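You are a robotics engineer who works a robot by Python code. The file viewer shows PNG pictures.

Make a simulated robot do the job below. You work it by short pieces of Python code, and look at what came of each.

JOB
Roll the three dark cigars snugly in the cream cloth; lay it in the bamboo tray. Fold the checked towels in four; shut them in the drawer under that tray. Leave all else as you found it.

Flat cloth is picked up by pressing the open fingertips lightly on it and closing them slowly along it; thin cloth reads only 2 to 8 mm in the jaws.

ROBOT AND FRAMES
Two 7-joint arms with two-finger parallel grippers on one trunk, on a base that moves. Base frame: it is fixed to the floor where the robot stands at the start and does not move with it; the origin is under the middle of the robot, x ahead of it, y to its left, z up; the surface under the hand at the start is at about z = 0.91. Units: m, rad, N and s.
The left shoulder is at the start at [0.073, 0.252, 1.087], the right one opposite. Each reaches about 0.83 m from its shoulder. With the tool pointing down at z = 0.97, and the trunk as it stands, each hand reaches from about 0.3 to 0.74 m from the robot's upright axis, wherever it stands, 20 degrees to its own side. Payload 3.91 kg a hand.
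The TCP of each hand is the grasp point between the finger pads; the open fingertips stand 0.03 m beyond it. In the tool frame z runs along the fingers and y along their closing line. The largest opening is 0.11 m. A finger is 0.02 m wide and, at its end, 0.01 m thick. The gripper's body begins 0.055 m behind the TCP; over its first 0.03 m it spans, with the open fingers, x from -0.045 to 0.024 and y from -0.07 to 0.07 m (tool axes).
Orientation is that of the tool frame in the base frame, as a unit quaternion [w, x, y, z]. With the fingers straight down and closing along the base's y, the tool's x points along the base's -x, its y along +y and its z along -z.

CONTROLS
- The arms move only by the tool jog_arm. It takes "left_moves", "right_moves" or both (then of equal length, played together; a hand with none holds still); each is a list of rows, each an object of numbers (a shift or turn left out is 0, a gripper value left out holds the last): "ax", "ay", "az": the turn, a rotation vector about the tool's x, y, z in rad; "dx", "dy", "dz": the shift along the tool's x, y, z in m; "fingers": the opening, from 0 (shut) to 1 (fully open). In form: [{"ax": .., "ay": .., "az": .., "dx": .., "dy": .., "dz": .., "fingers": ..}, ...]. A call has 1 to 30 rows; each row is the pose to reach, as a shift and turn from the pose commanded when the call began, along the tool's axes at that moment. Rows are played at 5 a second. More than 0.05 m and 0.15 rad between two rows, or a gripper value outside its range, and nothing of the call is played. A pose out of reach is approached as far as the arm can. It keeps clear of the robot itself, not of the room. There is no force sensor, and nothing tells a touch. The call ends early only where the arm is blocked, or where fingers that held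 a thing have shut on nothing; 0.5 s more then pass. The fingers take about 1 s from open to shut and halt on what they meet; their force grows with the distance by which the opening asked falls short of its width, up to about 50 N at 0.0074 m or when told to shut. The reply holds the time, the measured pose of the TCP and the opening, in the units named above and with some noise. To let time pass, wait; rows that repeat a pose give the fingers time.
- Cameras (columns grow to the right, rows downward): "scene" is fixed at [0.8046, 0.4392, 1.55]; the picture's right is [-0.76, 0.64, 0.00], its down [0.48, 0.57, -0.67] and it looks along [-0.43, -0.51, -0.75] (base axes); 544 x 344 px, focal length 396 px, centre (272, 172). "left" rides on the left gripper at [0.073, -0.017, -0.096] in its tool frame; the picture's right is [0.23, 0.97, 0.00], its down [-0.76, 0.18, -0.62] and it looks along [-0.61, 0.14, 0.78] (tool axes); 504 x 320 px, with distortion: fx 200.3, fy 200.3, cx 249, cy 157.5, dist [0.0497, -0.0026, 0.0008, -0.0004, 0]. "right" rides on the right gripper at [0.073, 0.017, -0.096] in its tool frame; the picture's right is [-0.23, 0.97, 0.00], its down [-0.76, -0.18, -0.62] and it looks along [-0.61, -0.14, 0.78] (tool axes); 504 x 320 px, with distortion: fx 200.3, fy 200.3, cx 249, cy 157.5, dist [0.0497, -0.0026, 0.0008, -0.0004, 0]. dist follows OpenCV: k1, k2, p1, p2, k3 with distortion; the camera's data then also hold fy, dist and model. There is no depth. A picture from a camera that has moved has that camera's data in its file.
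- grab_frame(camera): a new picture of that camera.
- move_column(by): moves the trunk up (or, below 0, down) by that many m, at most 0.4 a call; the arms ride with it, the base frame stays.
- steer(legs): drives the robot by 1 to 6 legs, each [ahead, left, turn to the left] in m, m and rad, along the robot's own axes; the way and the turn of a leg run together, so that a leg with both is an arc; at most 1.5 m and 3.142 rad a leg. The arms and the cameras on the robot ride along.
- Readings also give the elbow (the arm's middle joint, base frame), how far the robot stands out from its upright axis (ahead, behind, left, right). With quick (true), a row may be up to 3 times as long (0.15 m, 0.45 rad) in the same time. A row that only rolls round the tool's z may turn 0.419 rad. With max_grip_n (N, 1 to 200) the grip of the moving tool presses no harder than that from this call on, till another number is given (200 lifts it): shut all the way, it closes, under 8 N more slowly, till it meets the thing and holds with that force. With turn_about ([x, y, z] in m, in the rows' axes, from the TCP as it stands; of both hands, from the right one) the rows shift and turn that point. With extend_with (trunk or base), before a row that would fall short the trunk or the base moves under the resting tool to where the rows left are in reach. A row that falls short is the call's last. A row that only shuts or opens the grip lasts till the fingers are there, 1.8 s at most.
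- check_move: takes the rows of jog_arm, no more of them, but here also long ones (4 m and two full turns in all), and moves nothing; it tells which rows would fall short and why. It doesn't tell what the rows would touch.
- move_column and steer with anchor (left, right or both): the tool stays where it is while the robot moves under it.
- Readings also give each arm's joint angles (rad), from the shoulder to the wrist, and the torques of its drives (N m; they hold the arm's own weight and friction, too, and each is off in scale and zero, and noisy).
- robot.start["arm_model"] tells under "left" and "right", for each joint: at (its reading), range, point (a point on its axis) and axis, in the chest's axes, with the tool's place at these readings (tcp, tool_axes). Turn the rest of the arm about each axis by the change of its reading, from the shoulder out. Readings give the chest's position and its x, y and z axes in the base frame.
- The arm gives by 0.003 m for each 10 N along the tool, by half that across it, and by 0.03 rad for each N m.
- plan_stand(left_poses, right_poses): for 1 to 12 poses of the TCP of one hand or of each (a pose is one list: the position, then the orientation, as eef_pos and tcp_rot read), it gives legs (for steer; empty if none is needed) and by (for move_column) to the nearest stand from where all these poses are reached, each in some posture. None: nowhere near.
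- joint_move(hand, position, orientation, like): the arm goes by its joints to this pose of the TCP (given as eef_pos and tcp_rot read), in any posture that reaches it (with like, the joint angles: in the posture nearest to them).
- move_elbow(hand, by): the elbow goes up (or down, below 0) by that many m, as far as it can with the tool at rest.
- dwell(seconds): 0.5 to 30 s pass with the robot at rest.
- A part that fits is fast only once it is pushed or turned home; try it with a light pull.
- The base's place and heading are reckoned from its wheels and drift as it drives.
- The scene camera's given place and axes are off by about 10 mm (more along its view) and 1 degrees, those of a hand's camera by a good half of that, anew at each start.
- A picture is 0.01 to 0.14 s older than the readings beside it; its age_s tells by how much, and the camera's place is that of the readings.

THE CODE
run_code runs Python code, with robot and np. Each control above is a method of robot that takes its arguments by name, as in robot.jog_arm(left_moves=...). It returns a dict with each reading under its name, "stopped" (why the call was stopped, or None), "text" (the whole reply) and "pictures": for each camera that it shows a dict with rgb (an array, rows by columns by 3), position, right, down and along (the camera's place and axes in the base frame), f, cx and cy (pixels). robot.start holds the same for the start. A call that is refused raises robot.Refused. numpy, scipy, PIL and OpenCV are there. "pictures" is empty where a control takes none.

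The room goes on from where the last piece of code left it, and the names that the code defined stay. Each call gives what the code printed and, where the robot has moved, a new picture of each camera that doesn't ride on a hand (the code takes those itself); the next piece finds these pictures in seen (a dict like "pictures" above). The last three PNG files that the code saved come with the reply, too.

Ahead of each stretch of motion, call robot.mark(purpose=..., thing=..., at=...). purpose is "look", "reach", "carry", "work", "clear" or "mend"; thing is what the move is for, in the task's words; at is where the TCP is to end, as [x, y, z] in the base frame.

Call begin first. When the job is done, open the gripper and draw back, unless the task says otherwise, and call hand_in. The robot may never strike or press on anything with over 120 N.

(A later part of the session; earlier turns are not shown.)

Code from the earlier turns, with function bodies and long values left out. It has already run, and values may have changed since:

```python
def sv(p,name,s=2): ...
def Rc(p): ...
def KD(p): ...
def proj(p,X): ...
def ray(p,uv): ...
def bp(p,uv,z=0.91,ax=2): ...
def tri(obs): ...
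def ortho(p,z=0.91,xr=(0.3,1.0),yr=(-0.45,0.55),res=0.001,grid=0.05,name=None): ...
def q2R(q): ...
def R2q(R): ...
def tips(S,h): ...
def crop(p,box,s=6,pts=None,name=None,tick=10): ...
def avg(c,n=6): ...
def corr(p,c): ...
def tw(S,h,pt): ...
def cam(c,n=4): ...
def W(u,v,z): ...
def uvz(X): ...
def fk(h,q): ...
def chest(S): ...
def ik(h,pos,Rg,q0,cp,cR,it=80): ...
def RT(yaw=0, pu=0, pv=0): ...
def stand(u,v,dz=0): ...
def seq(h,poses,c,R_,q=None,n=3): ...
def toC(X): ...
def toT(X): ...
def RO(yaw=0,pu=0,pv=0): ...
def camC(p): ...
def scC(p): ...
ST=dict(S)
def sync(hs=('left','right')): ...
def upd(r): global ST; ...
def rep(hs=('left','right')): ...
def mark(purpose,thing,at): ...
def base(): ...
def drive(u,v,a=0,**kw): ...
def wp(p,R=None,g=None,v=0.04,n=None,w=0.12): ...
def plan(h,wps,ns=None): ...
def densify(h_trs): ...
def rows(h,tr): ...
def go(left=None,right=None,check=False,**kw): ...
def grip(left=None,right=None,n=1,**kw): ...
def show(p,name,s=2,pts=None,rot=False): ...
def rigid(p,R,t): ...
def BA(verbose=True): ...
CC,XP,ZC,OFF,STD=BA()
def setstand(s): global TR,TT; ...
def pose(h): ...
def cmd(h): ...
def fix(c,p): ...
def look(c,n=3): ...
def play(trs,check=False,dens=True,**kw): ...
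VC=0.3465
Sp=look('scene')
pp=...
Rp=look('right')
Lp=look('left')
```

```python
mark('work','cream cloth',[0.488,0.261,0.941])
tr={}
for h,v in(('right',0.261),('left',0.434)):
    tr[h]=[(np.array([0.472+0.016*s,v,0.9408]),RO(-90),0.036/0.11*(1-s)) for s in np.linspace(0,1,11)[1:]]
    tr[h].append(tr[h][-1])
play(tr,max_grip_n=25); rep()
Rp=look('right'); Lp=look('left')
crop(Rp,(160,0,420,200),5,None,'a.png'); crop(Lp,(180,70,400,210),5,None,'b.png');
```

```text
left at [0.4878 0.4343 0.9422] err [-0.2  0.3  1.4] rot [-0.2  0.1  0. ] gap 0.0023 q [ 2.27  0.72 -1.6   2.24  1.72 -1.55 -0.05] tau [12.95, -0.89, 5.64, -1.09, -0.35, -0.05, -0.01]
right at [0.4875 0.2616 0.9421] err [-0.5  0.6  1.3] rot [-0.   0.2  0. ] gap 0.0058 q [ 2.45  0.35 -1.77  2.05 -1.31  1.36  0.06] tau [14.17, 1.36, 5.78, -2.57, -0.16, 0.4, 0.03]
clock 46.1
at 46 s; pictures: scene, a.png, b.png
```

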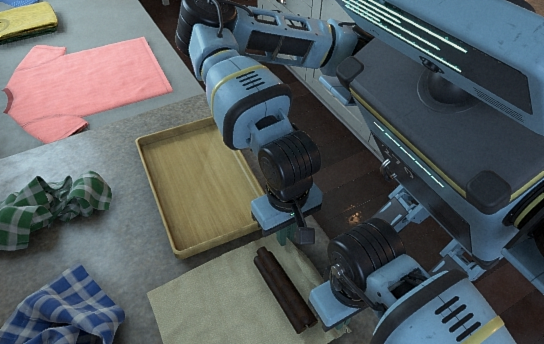

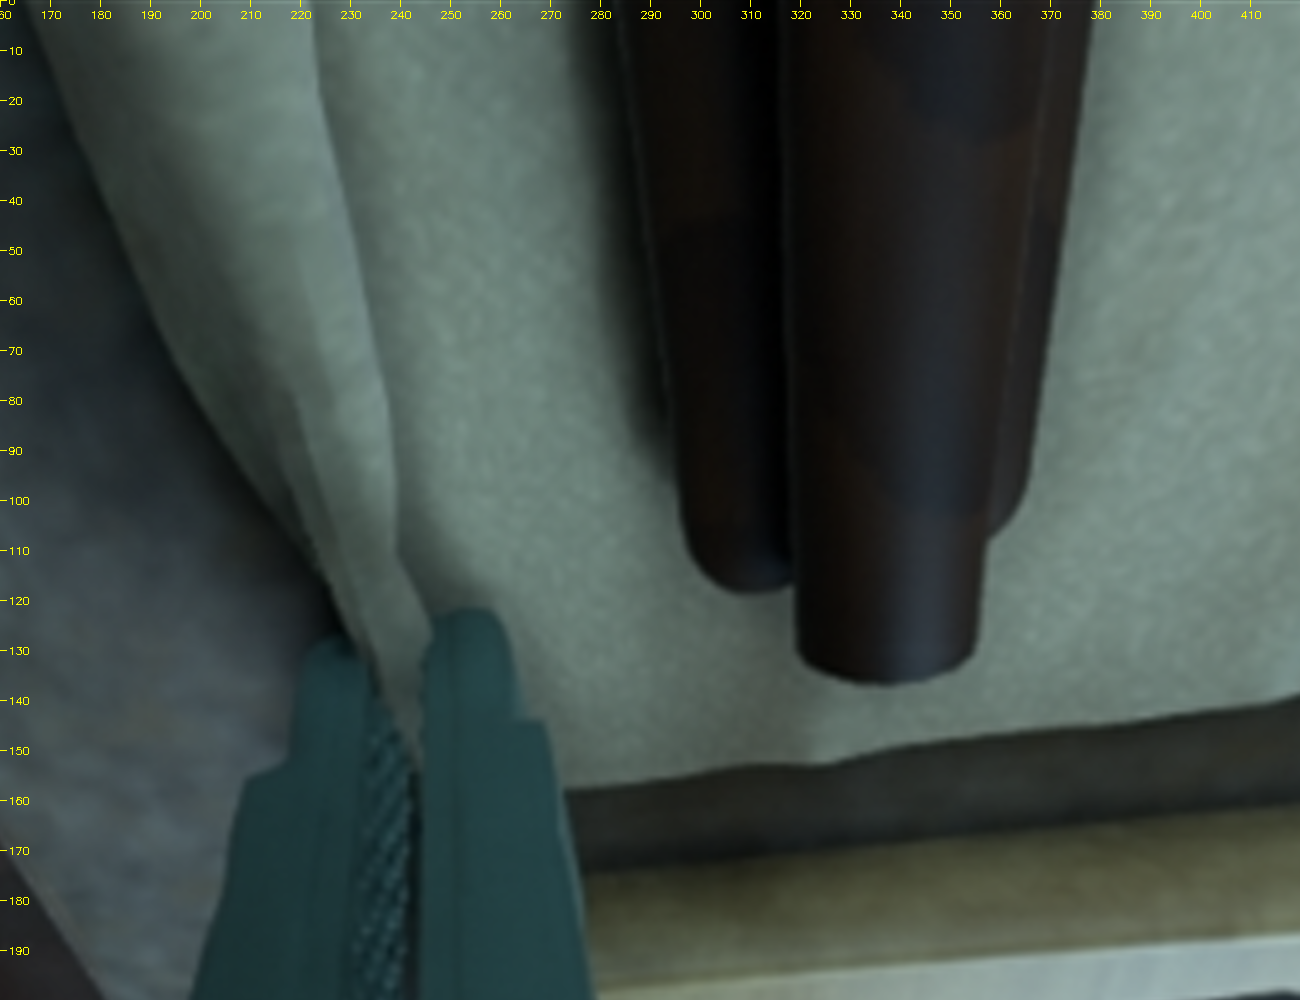

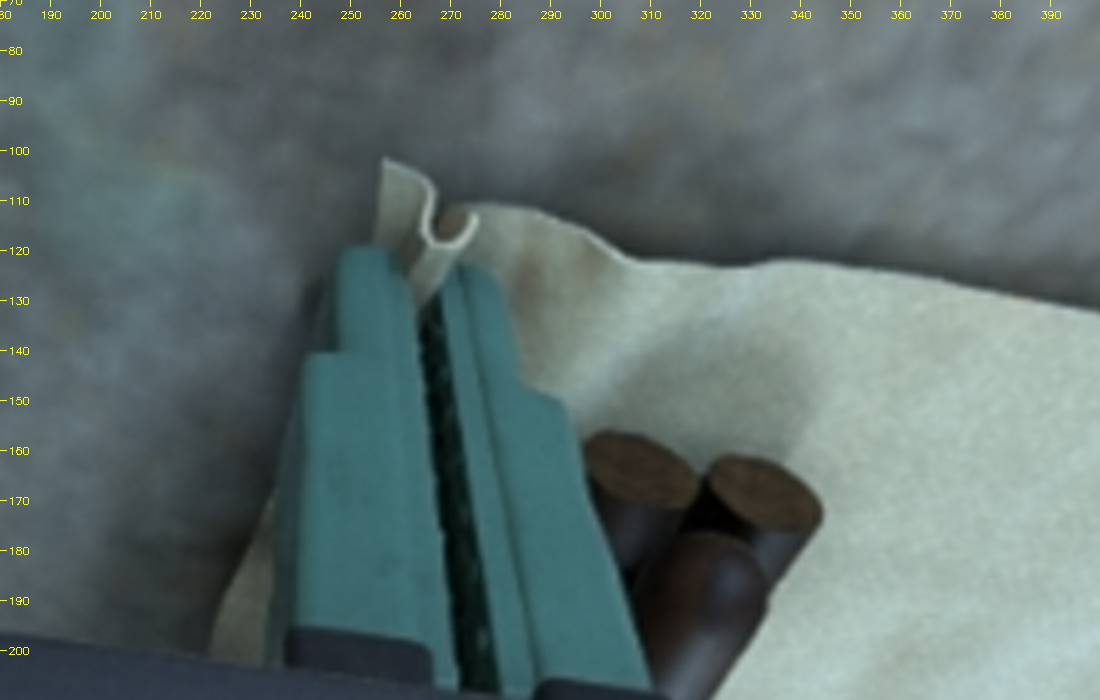

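```python
def tipwp(u,v,z,R,g=None,n=None,**k): return wp(np.array([u,v,z])-0.03*R[:,2],R,g,n=n,**k)
def both(path,vr=0.259,vl=0.432,yaw=-90):
    return dict(right=[tipwp(u,vr,z,RO(yaw,pu),n=n) for u,z,pu,n in path],left=[tipwp(u,vl,z,RO(yaw,pu),n=n) for u,z,pu,n in path])
path=[(0.4905,0.927,0,2),(0.501,0.943,0,2),(0.525,0.9545,4,3),(0.545,0.953,10,3)]
rest=[(0.565,0.951,16,3),(0.583,0.947,24,3),(0.598,0.935,32,3),(0.608,0.922,36,3)]
go(**both(path+rest),check=True)
mark('work','cream cloth',[0.55,0.259,0.982])
go(**both(path)); rep()
def views(sc=(200,180,380,344)):
    global Rp,Lp,Sp
    Rp=look('right'); Lp=look('left'); Sp=look('scene')
    crop(Rp,(100,0,420,230),4,None,'a.png'); crop(Lp,(130,50,420,230),4,None,'b.png'); crop(Sp,sc,5,None,'c.png')
views()
```

```text
22 rows: every row is in reach
left at [0.5506 0.4325 0.9822] err [ 0.4  0.5 -0.4] rot [-0.1  0.  -0. ] gap 0.0023 q [ 2.3   0.62 -1.57  1.87  1.92 -1.69 -0.3 ] tau [17.07, -0.83, 7.76, -0.85, 0.01, 0.04, 0.05]
right at [0.5502 0.2595 0.9825] err [ 0.   0.5 -0. ] rot [ 0.1 -0.1  0.1] gap 0.0055 q [ 2.43  0.32 -1.72  1.7  -1.1   1.54 -0.25] tau [17.75, 1.34, 7.24, -1.53, 0.08, 0.29, 0.08]
clock 48.6
at 49 s; pictures: scene, a.png, b.png, c.png
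```

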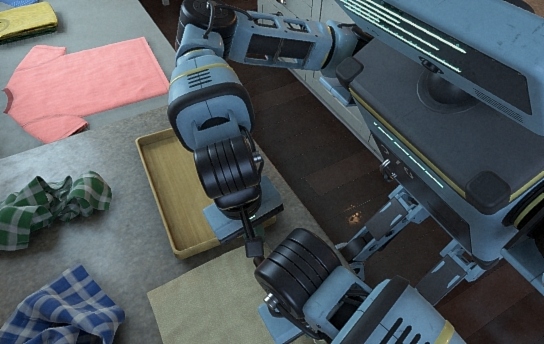

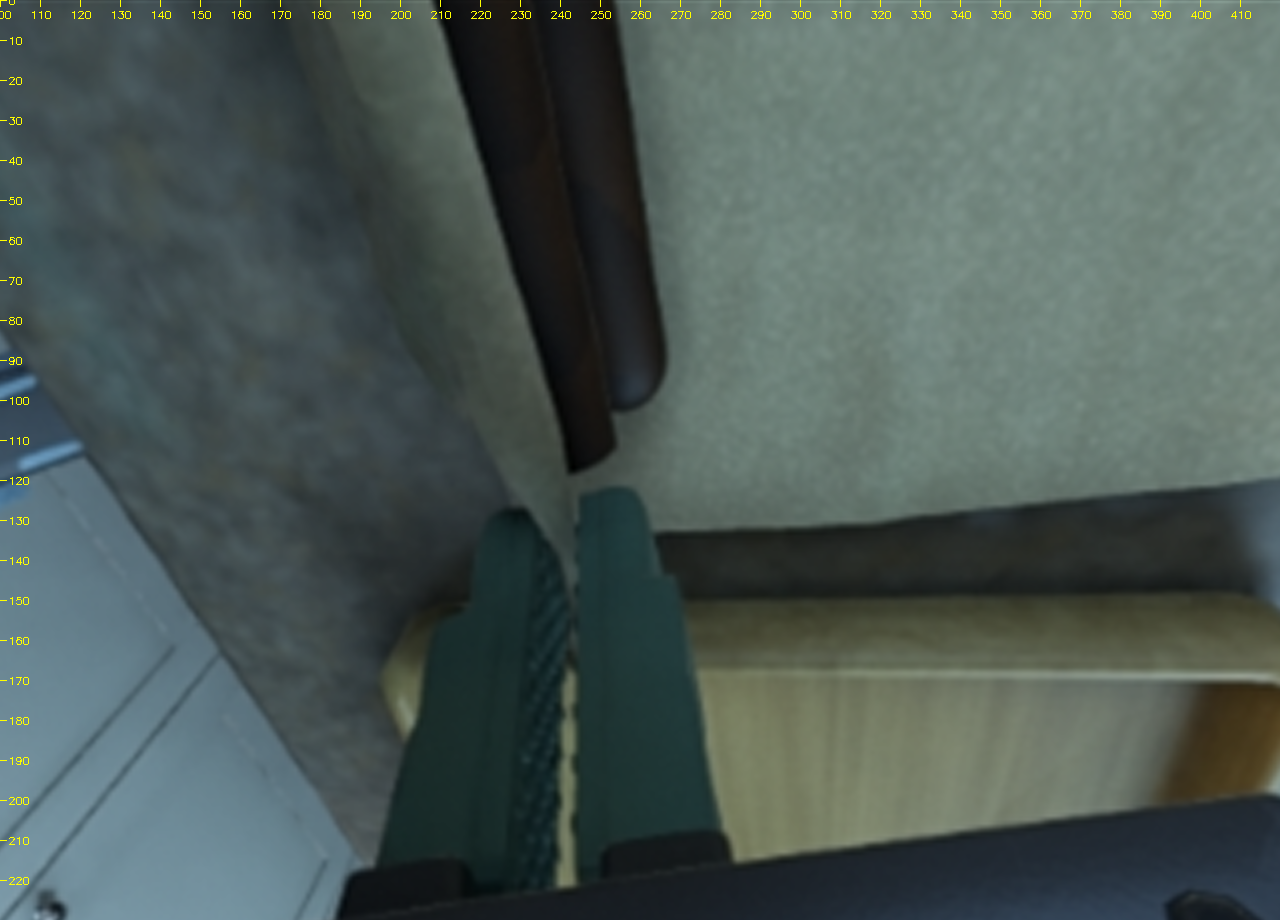

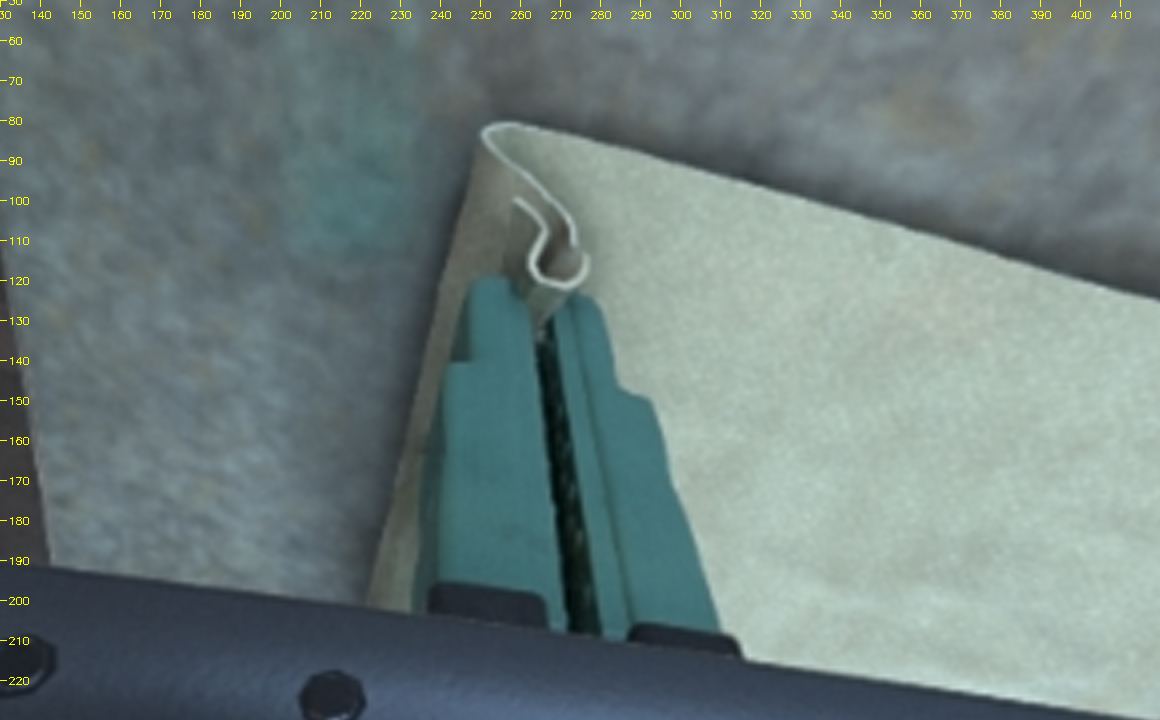

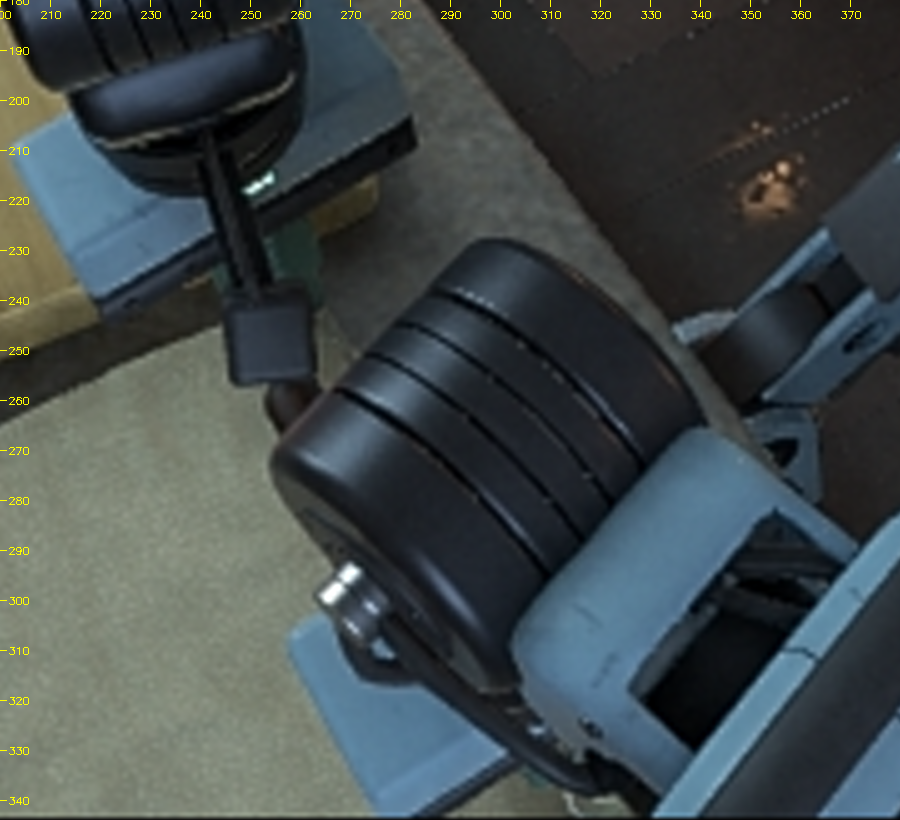

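```python
mark('work','cream cloth',[0.585,0.259,0.976])
go(**both([(0.560,0.951,16,3),(0.573,0.949,22,3)])); rep()
views()
```

```text
left at [0.5842 0.4325 0.9769] err [0.  0.5 0. ] rot [-0.1  0.   0. ] gap 0.0023 q [ 2.24  0.52 -1.57  1.57  2.03 -1.82 -0.46] tau [18.5, -0.4, 7.88, -0.28, 0.19, -0.1, 0.0]
right at [0.5839 0.2596 0.9769] err [-0.3  0.6  0.1] rot [ 0.2 -0.3  0.1] gap 0.0032 q [ 2.34  0.24 -1.71  1.4  -0.99  1.69 -0.43] tau [19.23, 1.02, 6.2, -1.17, 0.23, 0.28, 0.02]
clock 50.3
at 50 s; pictures: scene, a.png, b.png, c.png
```

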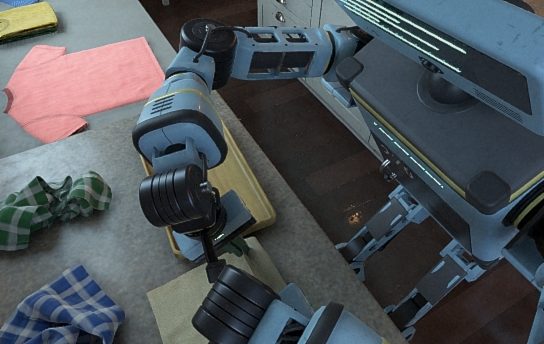

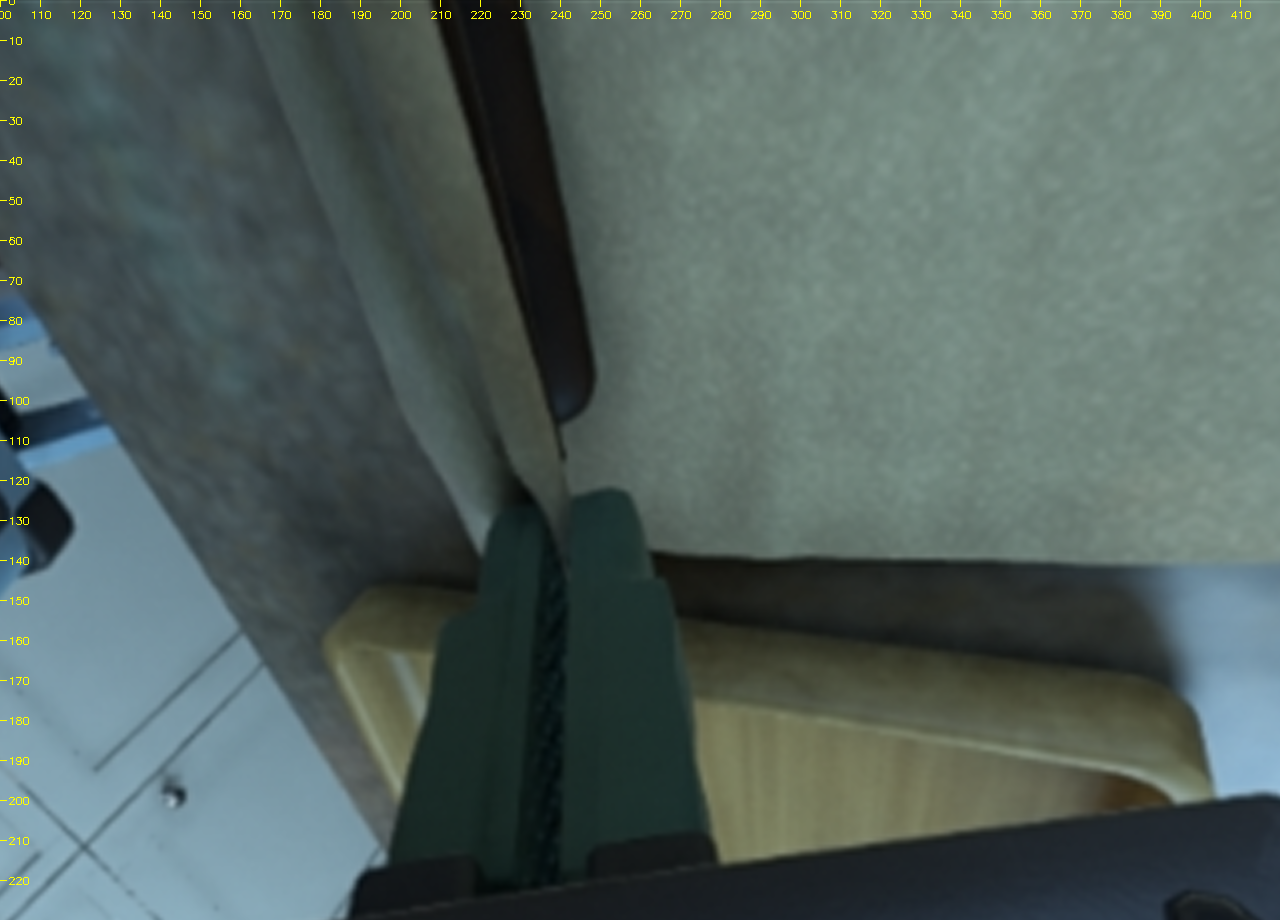

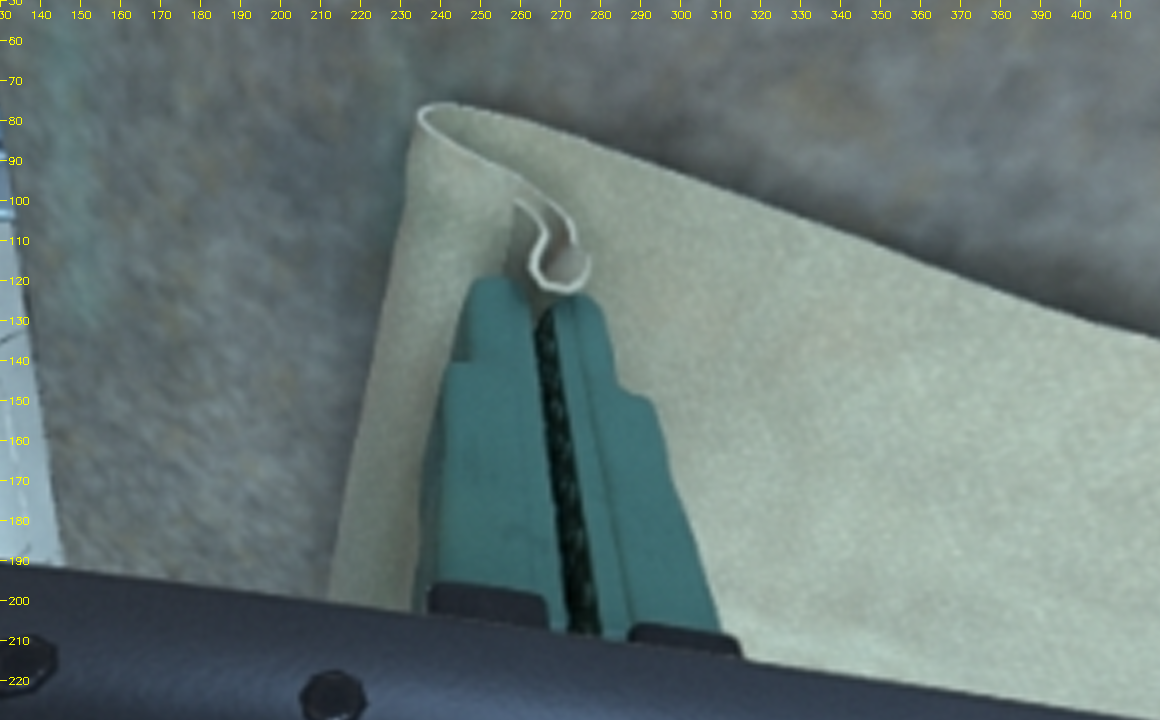

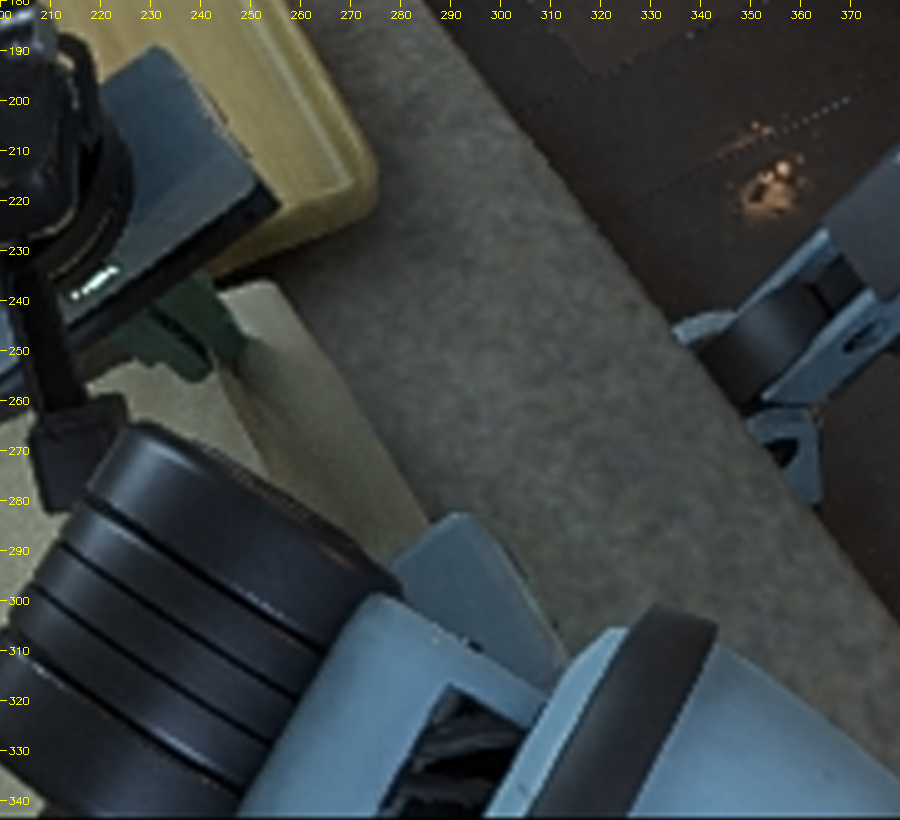

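```python
print('B front',bp(Rp,[(249,90),(231.5,2)],0.9215),'C front',bp(Rp,[(241.5,113),(213.5,2)],0.937))
print('edge left',bp(Lp,[(234.5,78),(243,75.5),(258,92),(272,108),(266,122),(258,100)],0.457,1))
print('rear',bp(Rp,[(163,2),(204,110)],0.92))
print('FR corner',bp(Sp,[(147,292)],0.9135))
```

```text
B front [[0.5709 0.2821 0.9215]
 [0.5722 0.3322 0.9215]] C front [[0.5686 0.2721 0.937 ]
 [0.5697 0.3343 0.937 ]]
edge left [[0.5375 0.457  0.9297]
 [0.5394 0.457  0.9173]
 [0.5605 0.457  0.9399]
 [0.5762 0.457  0.9573]
 [0.5787 0.457  0.9778]
 [0.5653 0.457  0.9533]]
rear [[0.5251 0.341  0.92  ]
 [0.5235 0.267  0.92  ]]
FR corner [[0.74   0.2363 0.9135]]
at 50 s; pictures: none, as the robot has not moved
```

```python
mark('work','cream cloth',[0.63,0.259,0.947])
go(**both([(0.588,0.946,27,3),(0.601,0.936,32,3),(0.611,0.923,35,3)])); rep()
views()
```

```text
left at [0.6283 0.4329 0.9474] err [ 0.1  0.9 -0.2] rot [-0.1 -0.  -0. ] gap 0.0023 q [ 2.23  0.34 -1.76  1.14  2.18 -1.91 -0.73] tau [20.61, -0.31, 6.88, -0.73, 0.27, -0.28, 0.04]
right at [0.6284 0.2593 0.9477] err [0.2 0.3 0.2] rot [ 0.  -0.  -0.1] gap 0.0029 q [ 2.21  0.06 -1.73  0.91 -0.92  1.92 -0.67] tau [20.68, 0.92, 5.84, -0.87, 0.47, 0.82, 0.06]
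clock 52.8
at 53 s; pictures: scene, a.png, b.png, c.png
```

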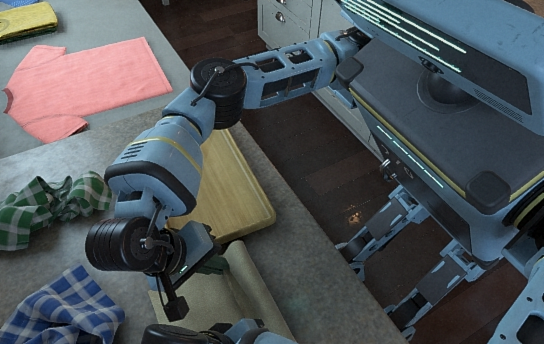

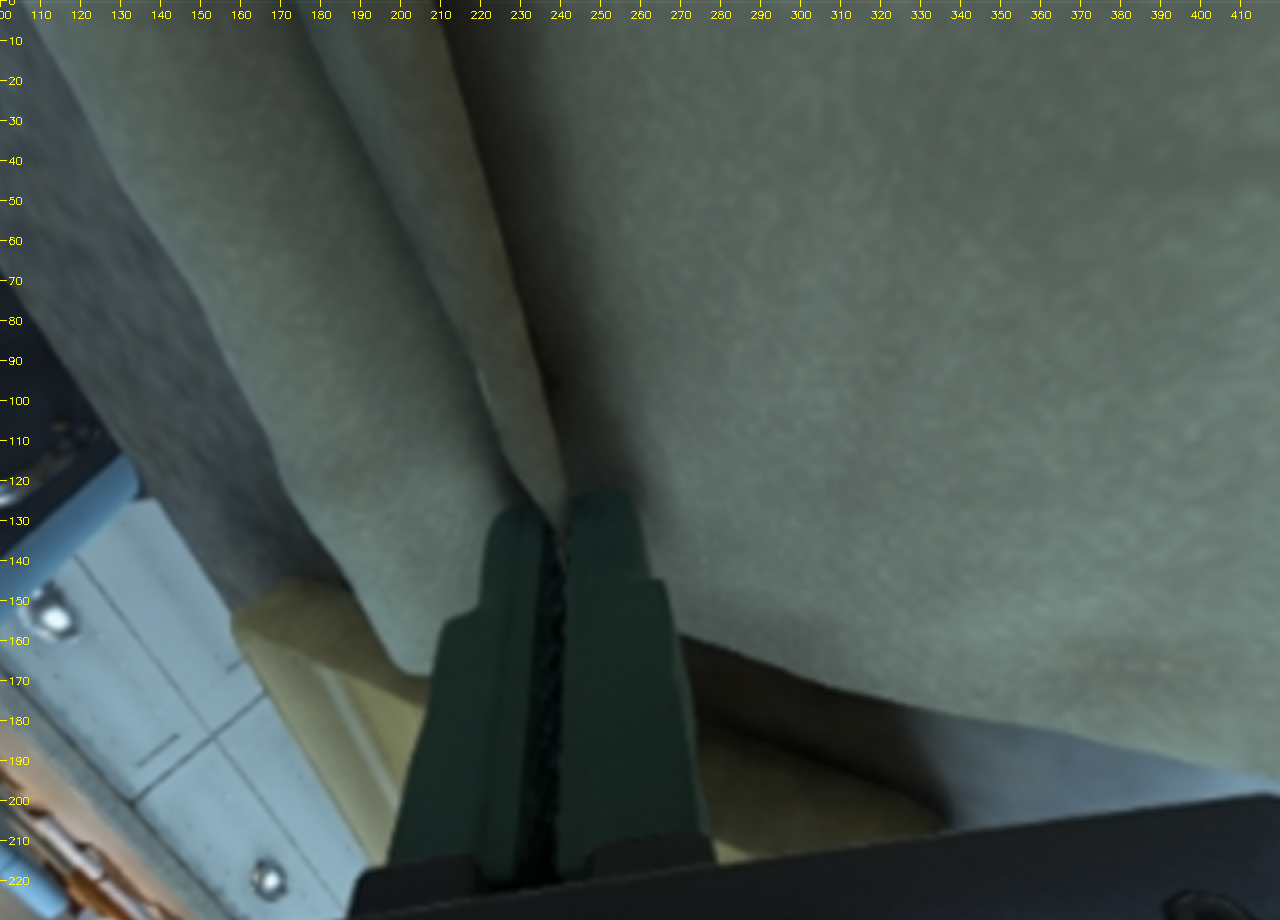

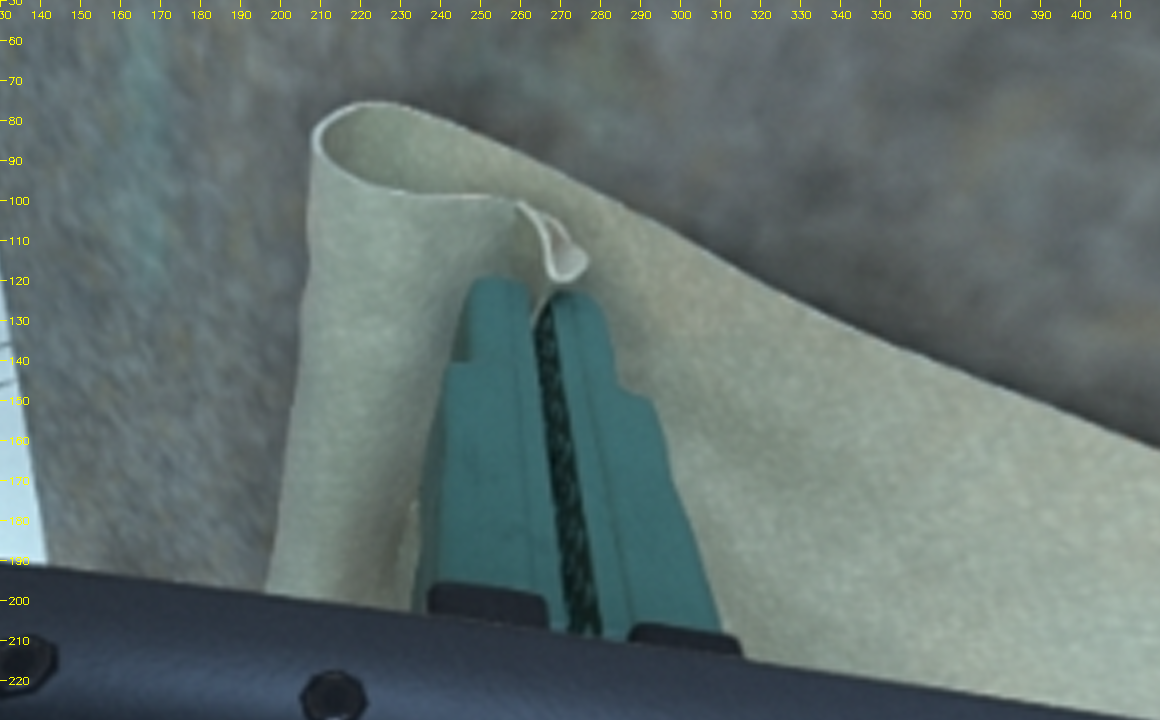

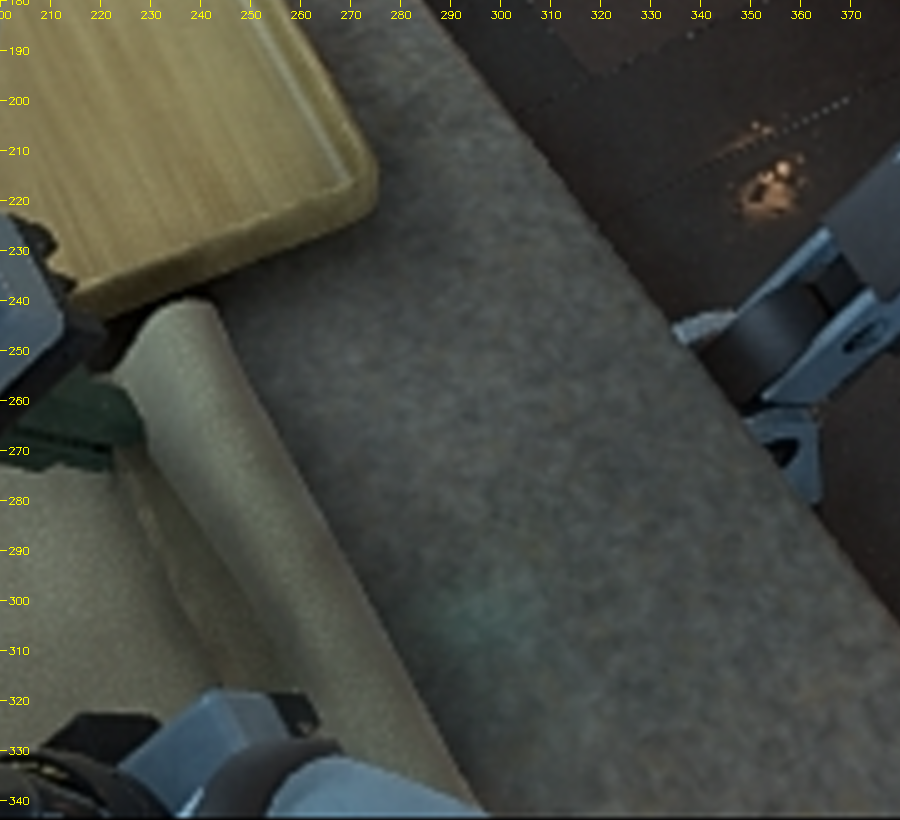

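```python
print('edge left',bp(Lp,[(209,84),(222,75.5),(214,93),(228,98),(258,100),(275,114),(268,120)],0.457,1))
def tang(p,uv,zs=(0.92,0.93,0.94)):
    return [bp(p,[uv],z)[0].round(4).tolist() for z in zs]
print(Rp['position'],Lp['position'],Sp['position'])
for uv in[(106,2),(155,85),(170,118),(176,2),(208,2),(228,60)]: print('R',uv,tang(Rp,uv))
for uv in[(197,197),(206,125)]: print('L',uv,tang(Lp,uv))
for uv in[(297,343),(270,290),(243,243),(243,313)]: print('S',uv,tang(Sp,uv))
```

```text
edge left [[0.5725 0.457  0.9398]
 [0.5649 0.457  0.9178]
 [0.5838 0.457  0.9474]
 [0.5927 0.457  0.9448]
 [0.6045 0.457  0.9284]
 [0.6214 0.457  0.9356]
 [0.6226 0.457  0.9462]]
[0.6948 0.3329 1.0096] [0.6611 0.5068 1.0406] [0.7062 0.5816 1.5484]
R (106, 2) [[0.5201, 0.3485, 0.92], [0.5396, 0.3467, 0.93], [0.5591, 0.345, 0.94]]
R (155, 85) [[0.5257, 0.2939, 0.92], [0.5446, 0.2982, 0.93], [0.5634, 0.3026, 0.94]]
R (170, 118) [[0.5216, 0.2626, 0.92], [0.541, 0.2705, 0.93], [0.5603, 0.2783, 0.94]]
R (176, 2) [[0.5876, 0.3379, 0.92], [0.5995, 0.3374, 0.93], [0.6115, 0.3368, 0.94]]
R (208, 2) [[0.6097, 0.3343, 0.92], [0.6192, 0.3342, 0.93], [0.6287, 0.334, 0.94]]
R (228, 60) [[0.6124, 0.3089, 0.92], [0.6216, 0.3116, 0.93], [0.6308, 0.3143, 0.94]]
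L (197, 197) [[0.5533, 0.3075, 0.92], [0.5622, 0.3241, 0.93], [0.5711, 0.3406, 0.94]]
L (206, 125) [[0.556, 0.4105, 0.92], [0.5647, 0.4184, 0.93], [0.5734, 0.4264, 0.94]]
S (297, 343) [[0.5661, 0.4313, 0.92], [0.5683, 0.4337, 0.93], [0.5706, 0.436, 0.94]]
S (270, 290) [[0.5601, 0.3367, 0.92], [0.5624, 0.3406, 0.93], [0.5648, 0.3445, 0.94]]
S (243, 243) [[0.5586, 0.2344, 0.92], [0.561, 0.2399, 0.93], [0.5633, 0.2454, 0.94]]
S (243, 313) [[0.617, 0.3493, 0.92], [0.6184, 0.353, 0.93], [0.6199, 0.3567, 0.94]]
at 53 s; pictures: none, as the robot has not moved
```

```python
mark('reach','cream cloth',[0.716,0.26,0.955])
def sym(f,vr=0.26,vl=0.433): return dict(right=f(vr),left=f(vl))
go(**sym(lambda v:[tipwp(0.613,v,0.927,RO(-90,35),0.02,n=2),tipwp(0.632,v,0.942,RO(-90,28),0.026,n=3),tipwp(0.70,v,0.94,RO(-90,4),0.036,n=4),tipwp(0.714,v,0.926,RO(-90),0.036,n=2)])); rep()
def views2():
    global Rp,Lp,Sp
    Rp=look('right'); Lp=look('left'); Sp=look('scene')
    crop(Rp,(0,0,400,230),3,None,'a.png',tick=20); crop(Lp,(20,20,420,230),3,None,'b.png',tick=20); crop(Sp,(130,180,380,344),5,None,'c.png')
views2()
```

```text
left at [0.7148 0.4339 0.9563] err [0.8 0.9 0.3] rot [-0.2  0.1  0. ] gap 0.036 q [ 2.33  0.39 -1.78  1.26  1.81 -1.52 -0.73] tau [20.19, -1.39, 7.2, -1.38, -0.07, 0.14, 0.0]
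right at [0.7138 0.2609 0.9564] err [-0.2  0.9  0.4] rot [ 0.1 -0.1  0. ] gap 0.0368 q [ 2.35  0.11 -1.82  1.06 -1.25  1.5  -0.67] tau [20.16, 1.69, 5.83, -2.05, 0.04, 0.14, 0.06]
clock 55.5
at 56 s; pictures: scene, a.png, b.png, c.png
```

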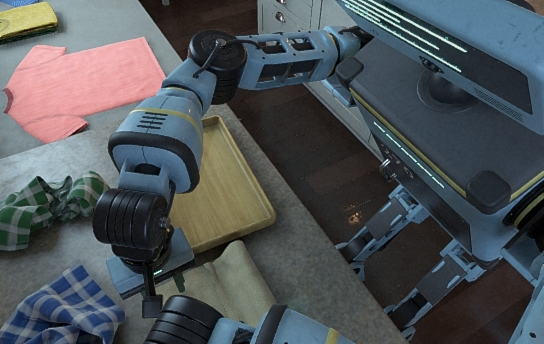

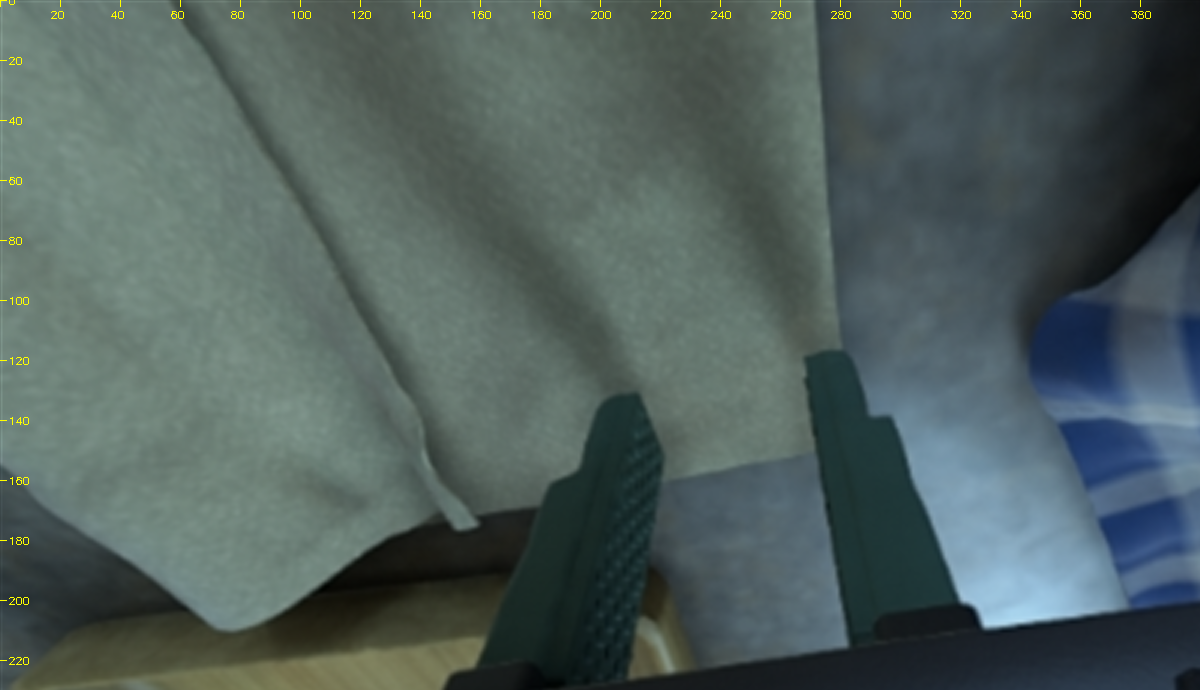

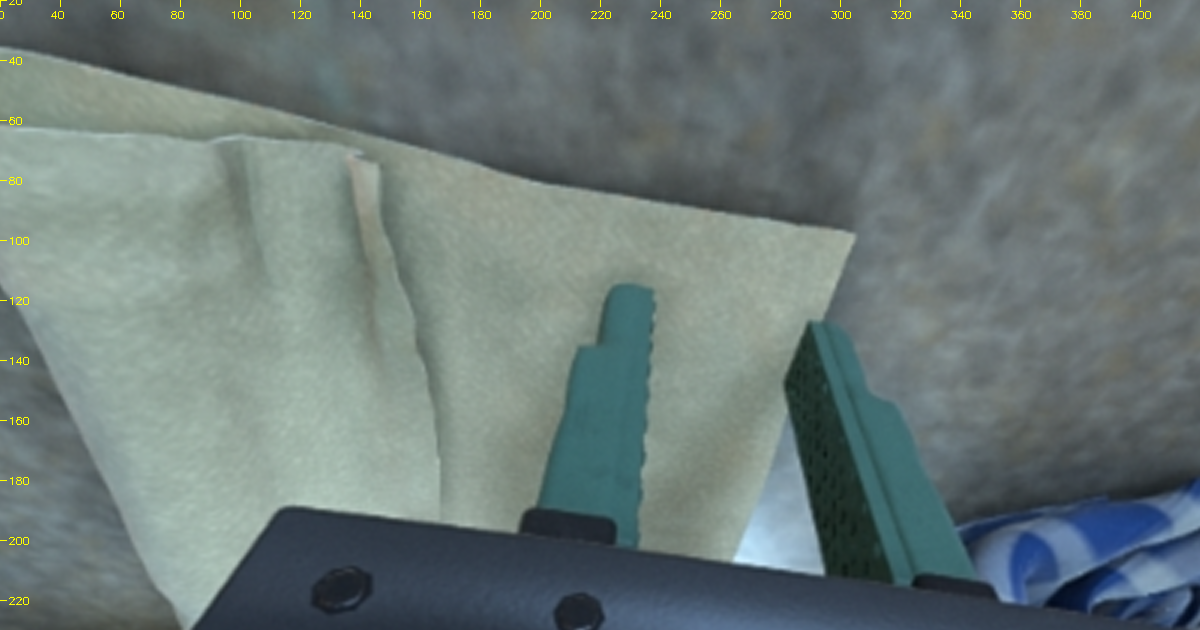

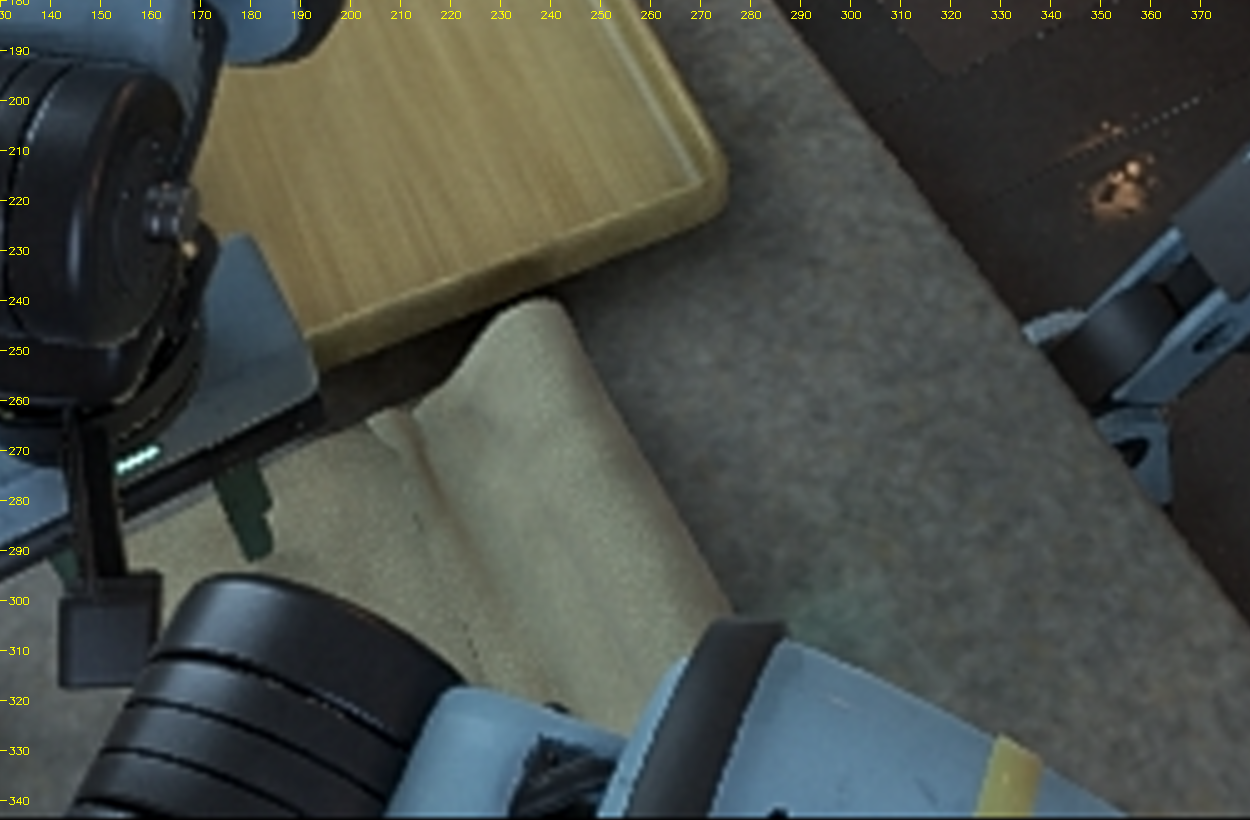

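```python
er=bp(Rp,[(271.5,2),(279,112),(268,151),(222,160)],0.9135); el=bp(Lp,[(305,97),(296,124),(265,207),(200,80)],0.9135); print(er,el)
print('skirt',bp(Rp,[(62,2),(120,105)],0.915),bp(Lp,[(146,76),(166,185)],0.915))
def pinch(spec,g0=0.036,z=0.9408,n=10,force=25):
    # spec: hand -> (centre uv, R, shift vector while closing)
    go(**{h:[wp([*c,z+0.004],R,g0,n=2),wp([*c,z],R,g0,n=1)] for h,(c,R,d) in spec.items()})
    tr={}
    for h,(c,R,d) in spec.items():
        tr[h]=[(np.array([c[0]+d[0]*s,c[1]+d[1]*s,z]),R,g0/0.11*(1-s)) for s in np.linspace(0,1,n+1)[1:]]; tr[h].append(tr[h][-1])
    play(tr,max_grip_n=force); rep(list(spec))
ur=er[1,0]-0.006-0.018; ul=el[1,0]-0.006-0.018; print(ur,ul)
mark('work','cream cloth',[ur-0.016,0.26,0.941])
pinch({'right':((ur,0.26),RO(-90),(-0.016,0)),'left':((ul,0.433),RO(-90),(-0.016,0))})
views2()
```

```text
[[0.7442 0.3293 0.9135]
 [0.7404 0.268  0.9135]
 [0.7271 0.2356 0.9135]
 [0.6875 0.2352 0.9135]] [[0.7402 0.4618 0.9135]
 [0.7419 0.4401 0.9135]
 [0.746  0.3348 0.9135]
 [0.6668 0.4575 0.9135]]
skirt [[0.6424 0.3505 0.915 ]
 [0.6361 0.2976 0.915 ]] [[0.633  0.4525 0.915 ]
 [0.6418 0.3496 0.915 ]]
0.716353893910206 0.7178514612242931
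right at [0.7009 0.2609 0.944 ] err [0.5 0.9 3.2] rot [ 0.1 -0.2  0. ] gap 0.0023 q [ 2.34  0.14 -1.82  1.15 -1.27  1.47 -0.61] tau [18.05, 0.25, 4.83, -1.81, 0.14, 0.41, -0.04]
left at [0.7019 0.4339 0.941 ] err [0.1 0.9 0.2] rot [-0.2 -0.   0. ] gap 0.0 q [ 2.31  0.43 -1.78  1.34  1.78 -1.49 -0.68] tau [20.12, -1.13, 7.44, -1.82, 0.0, 0.06, 0.01]
clock 59.6
at 60 s; pictures: scene, a.png, b.png, c.png
```

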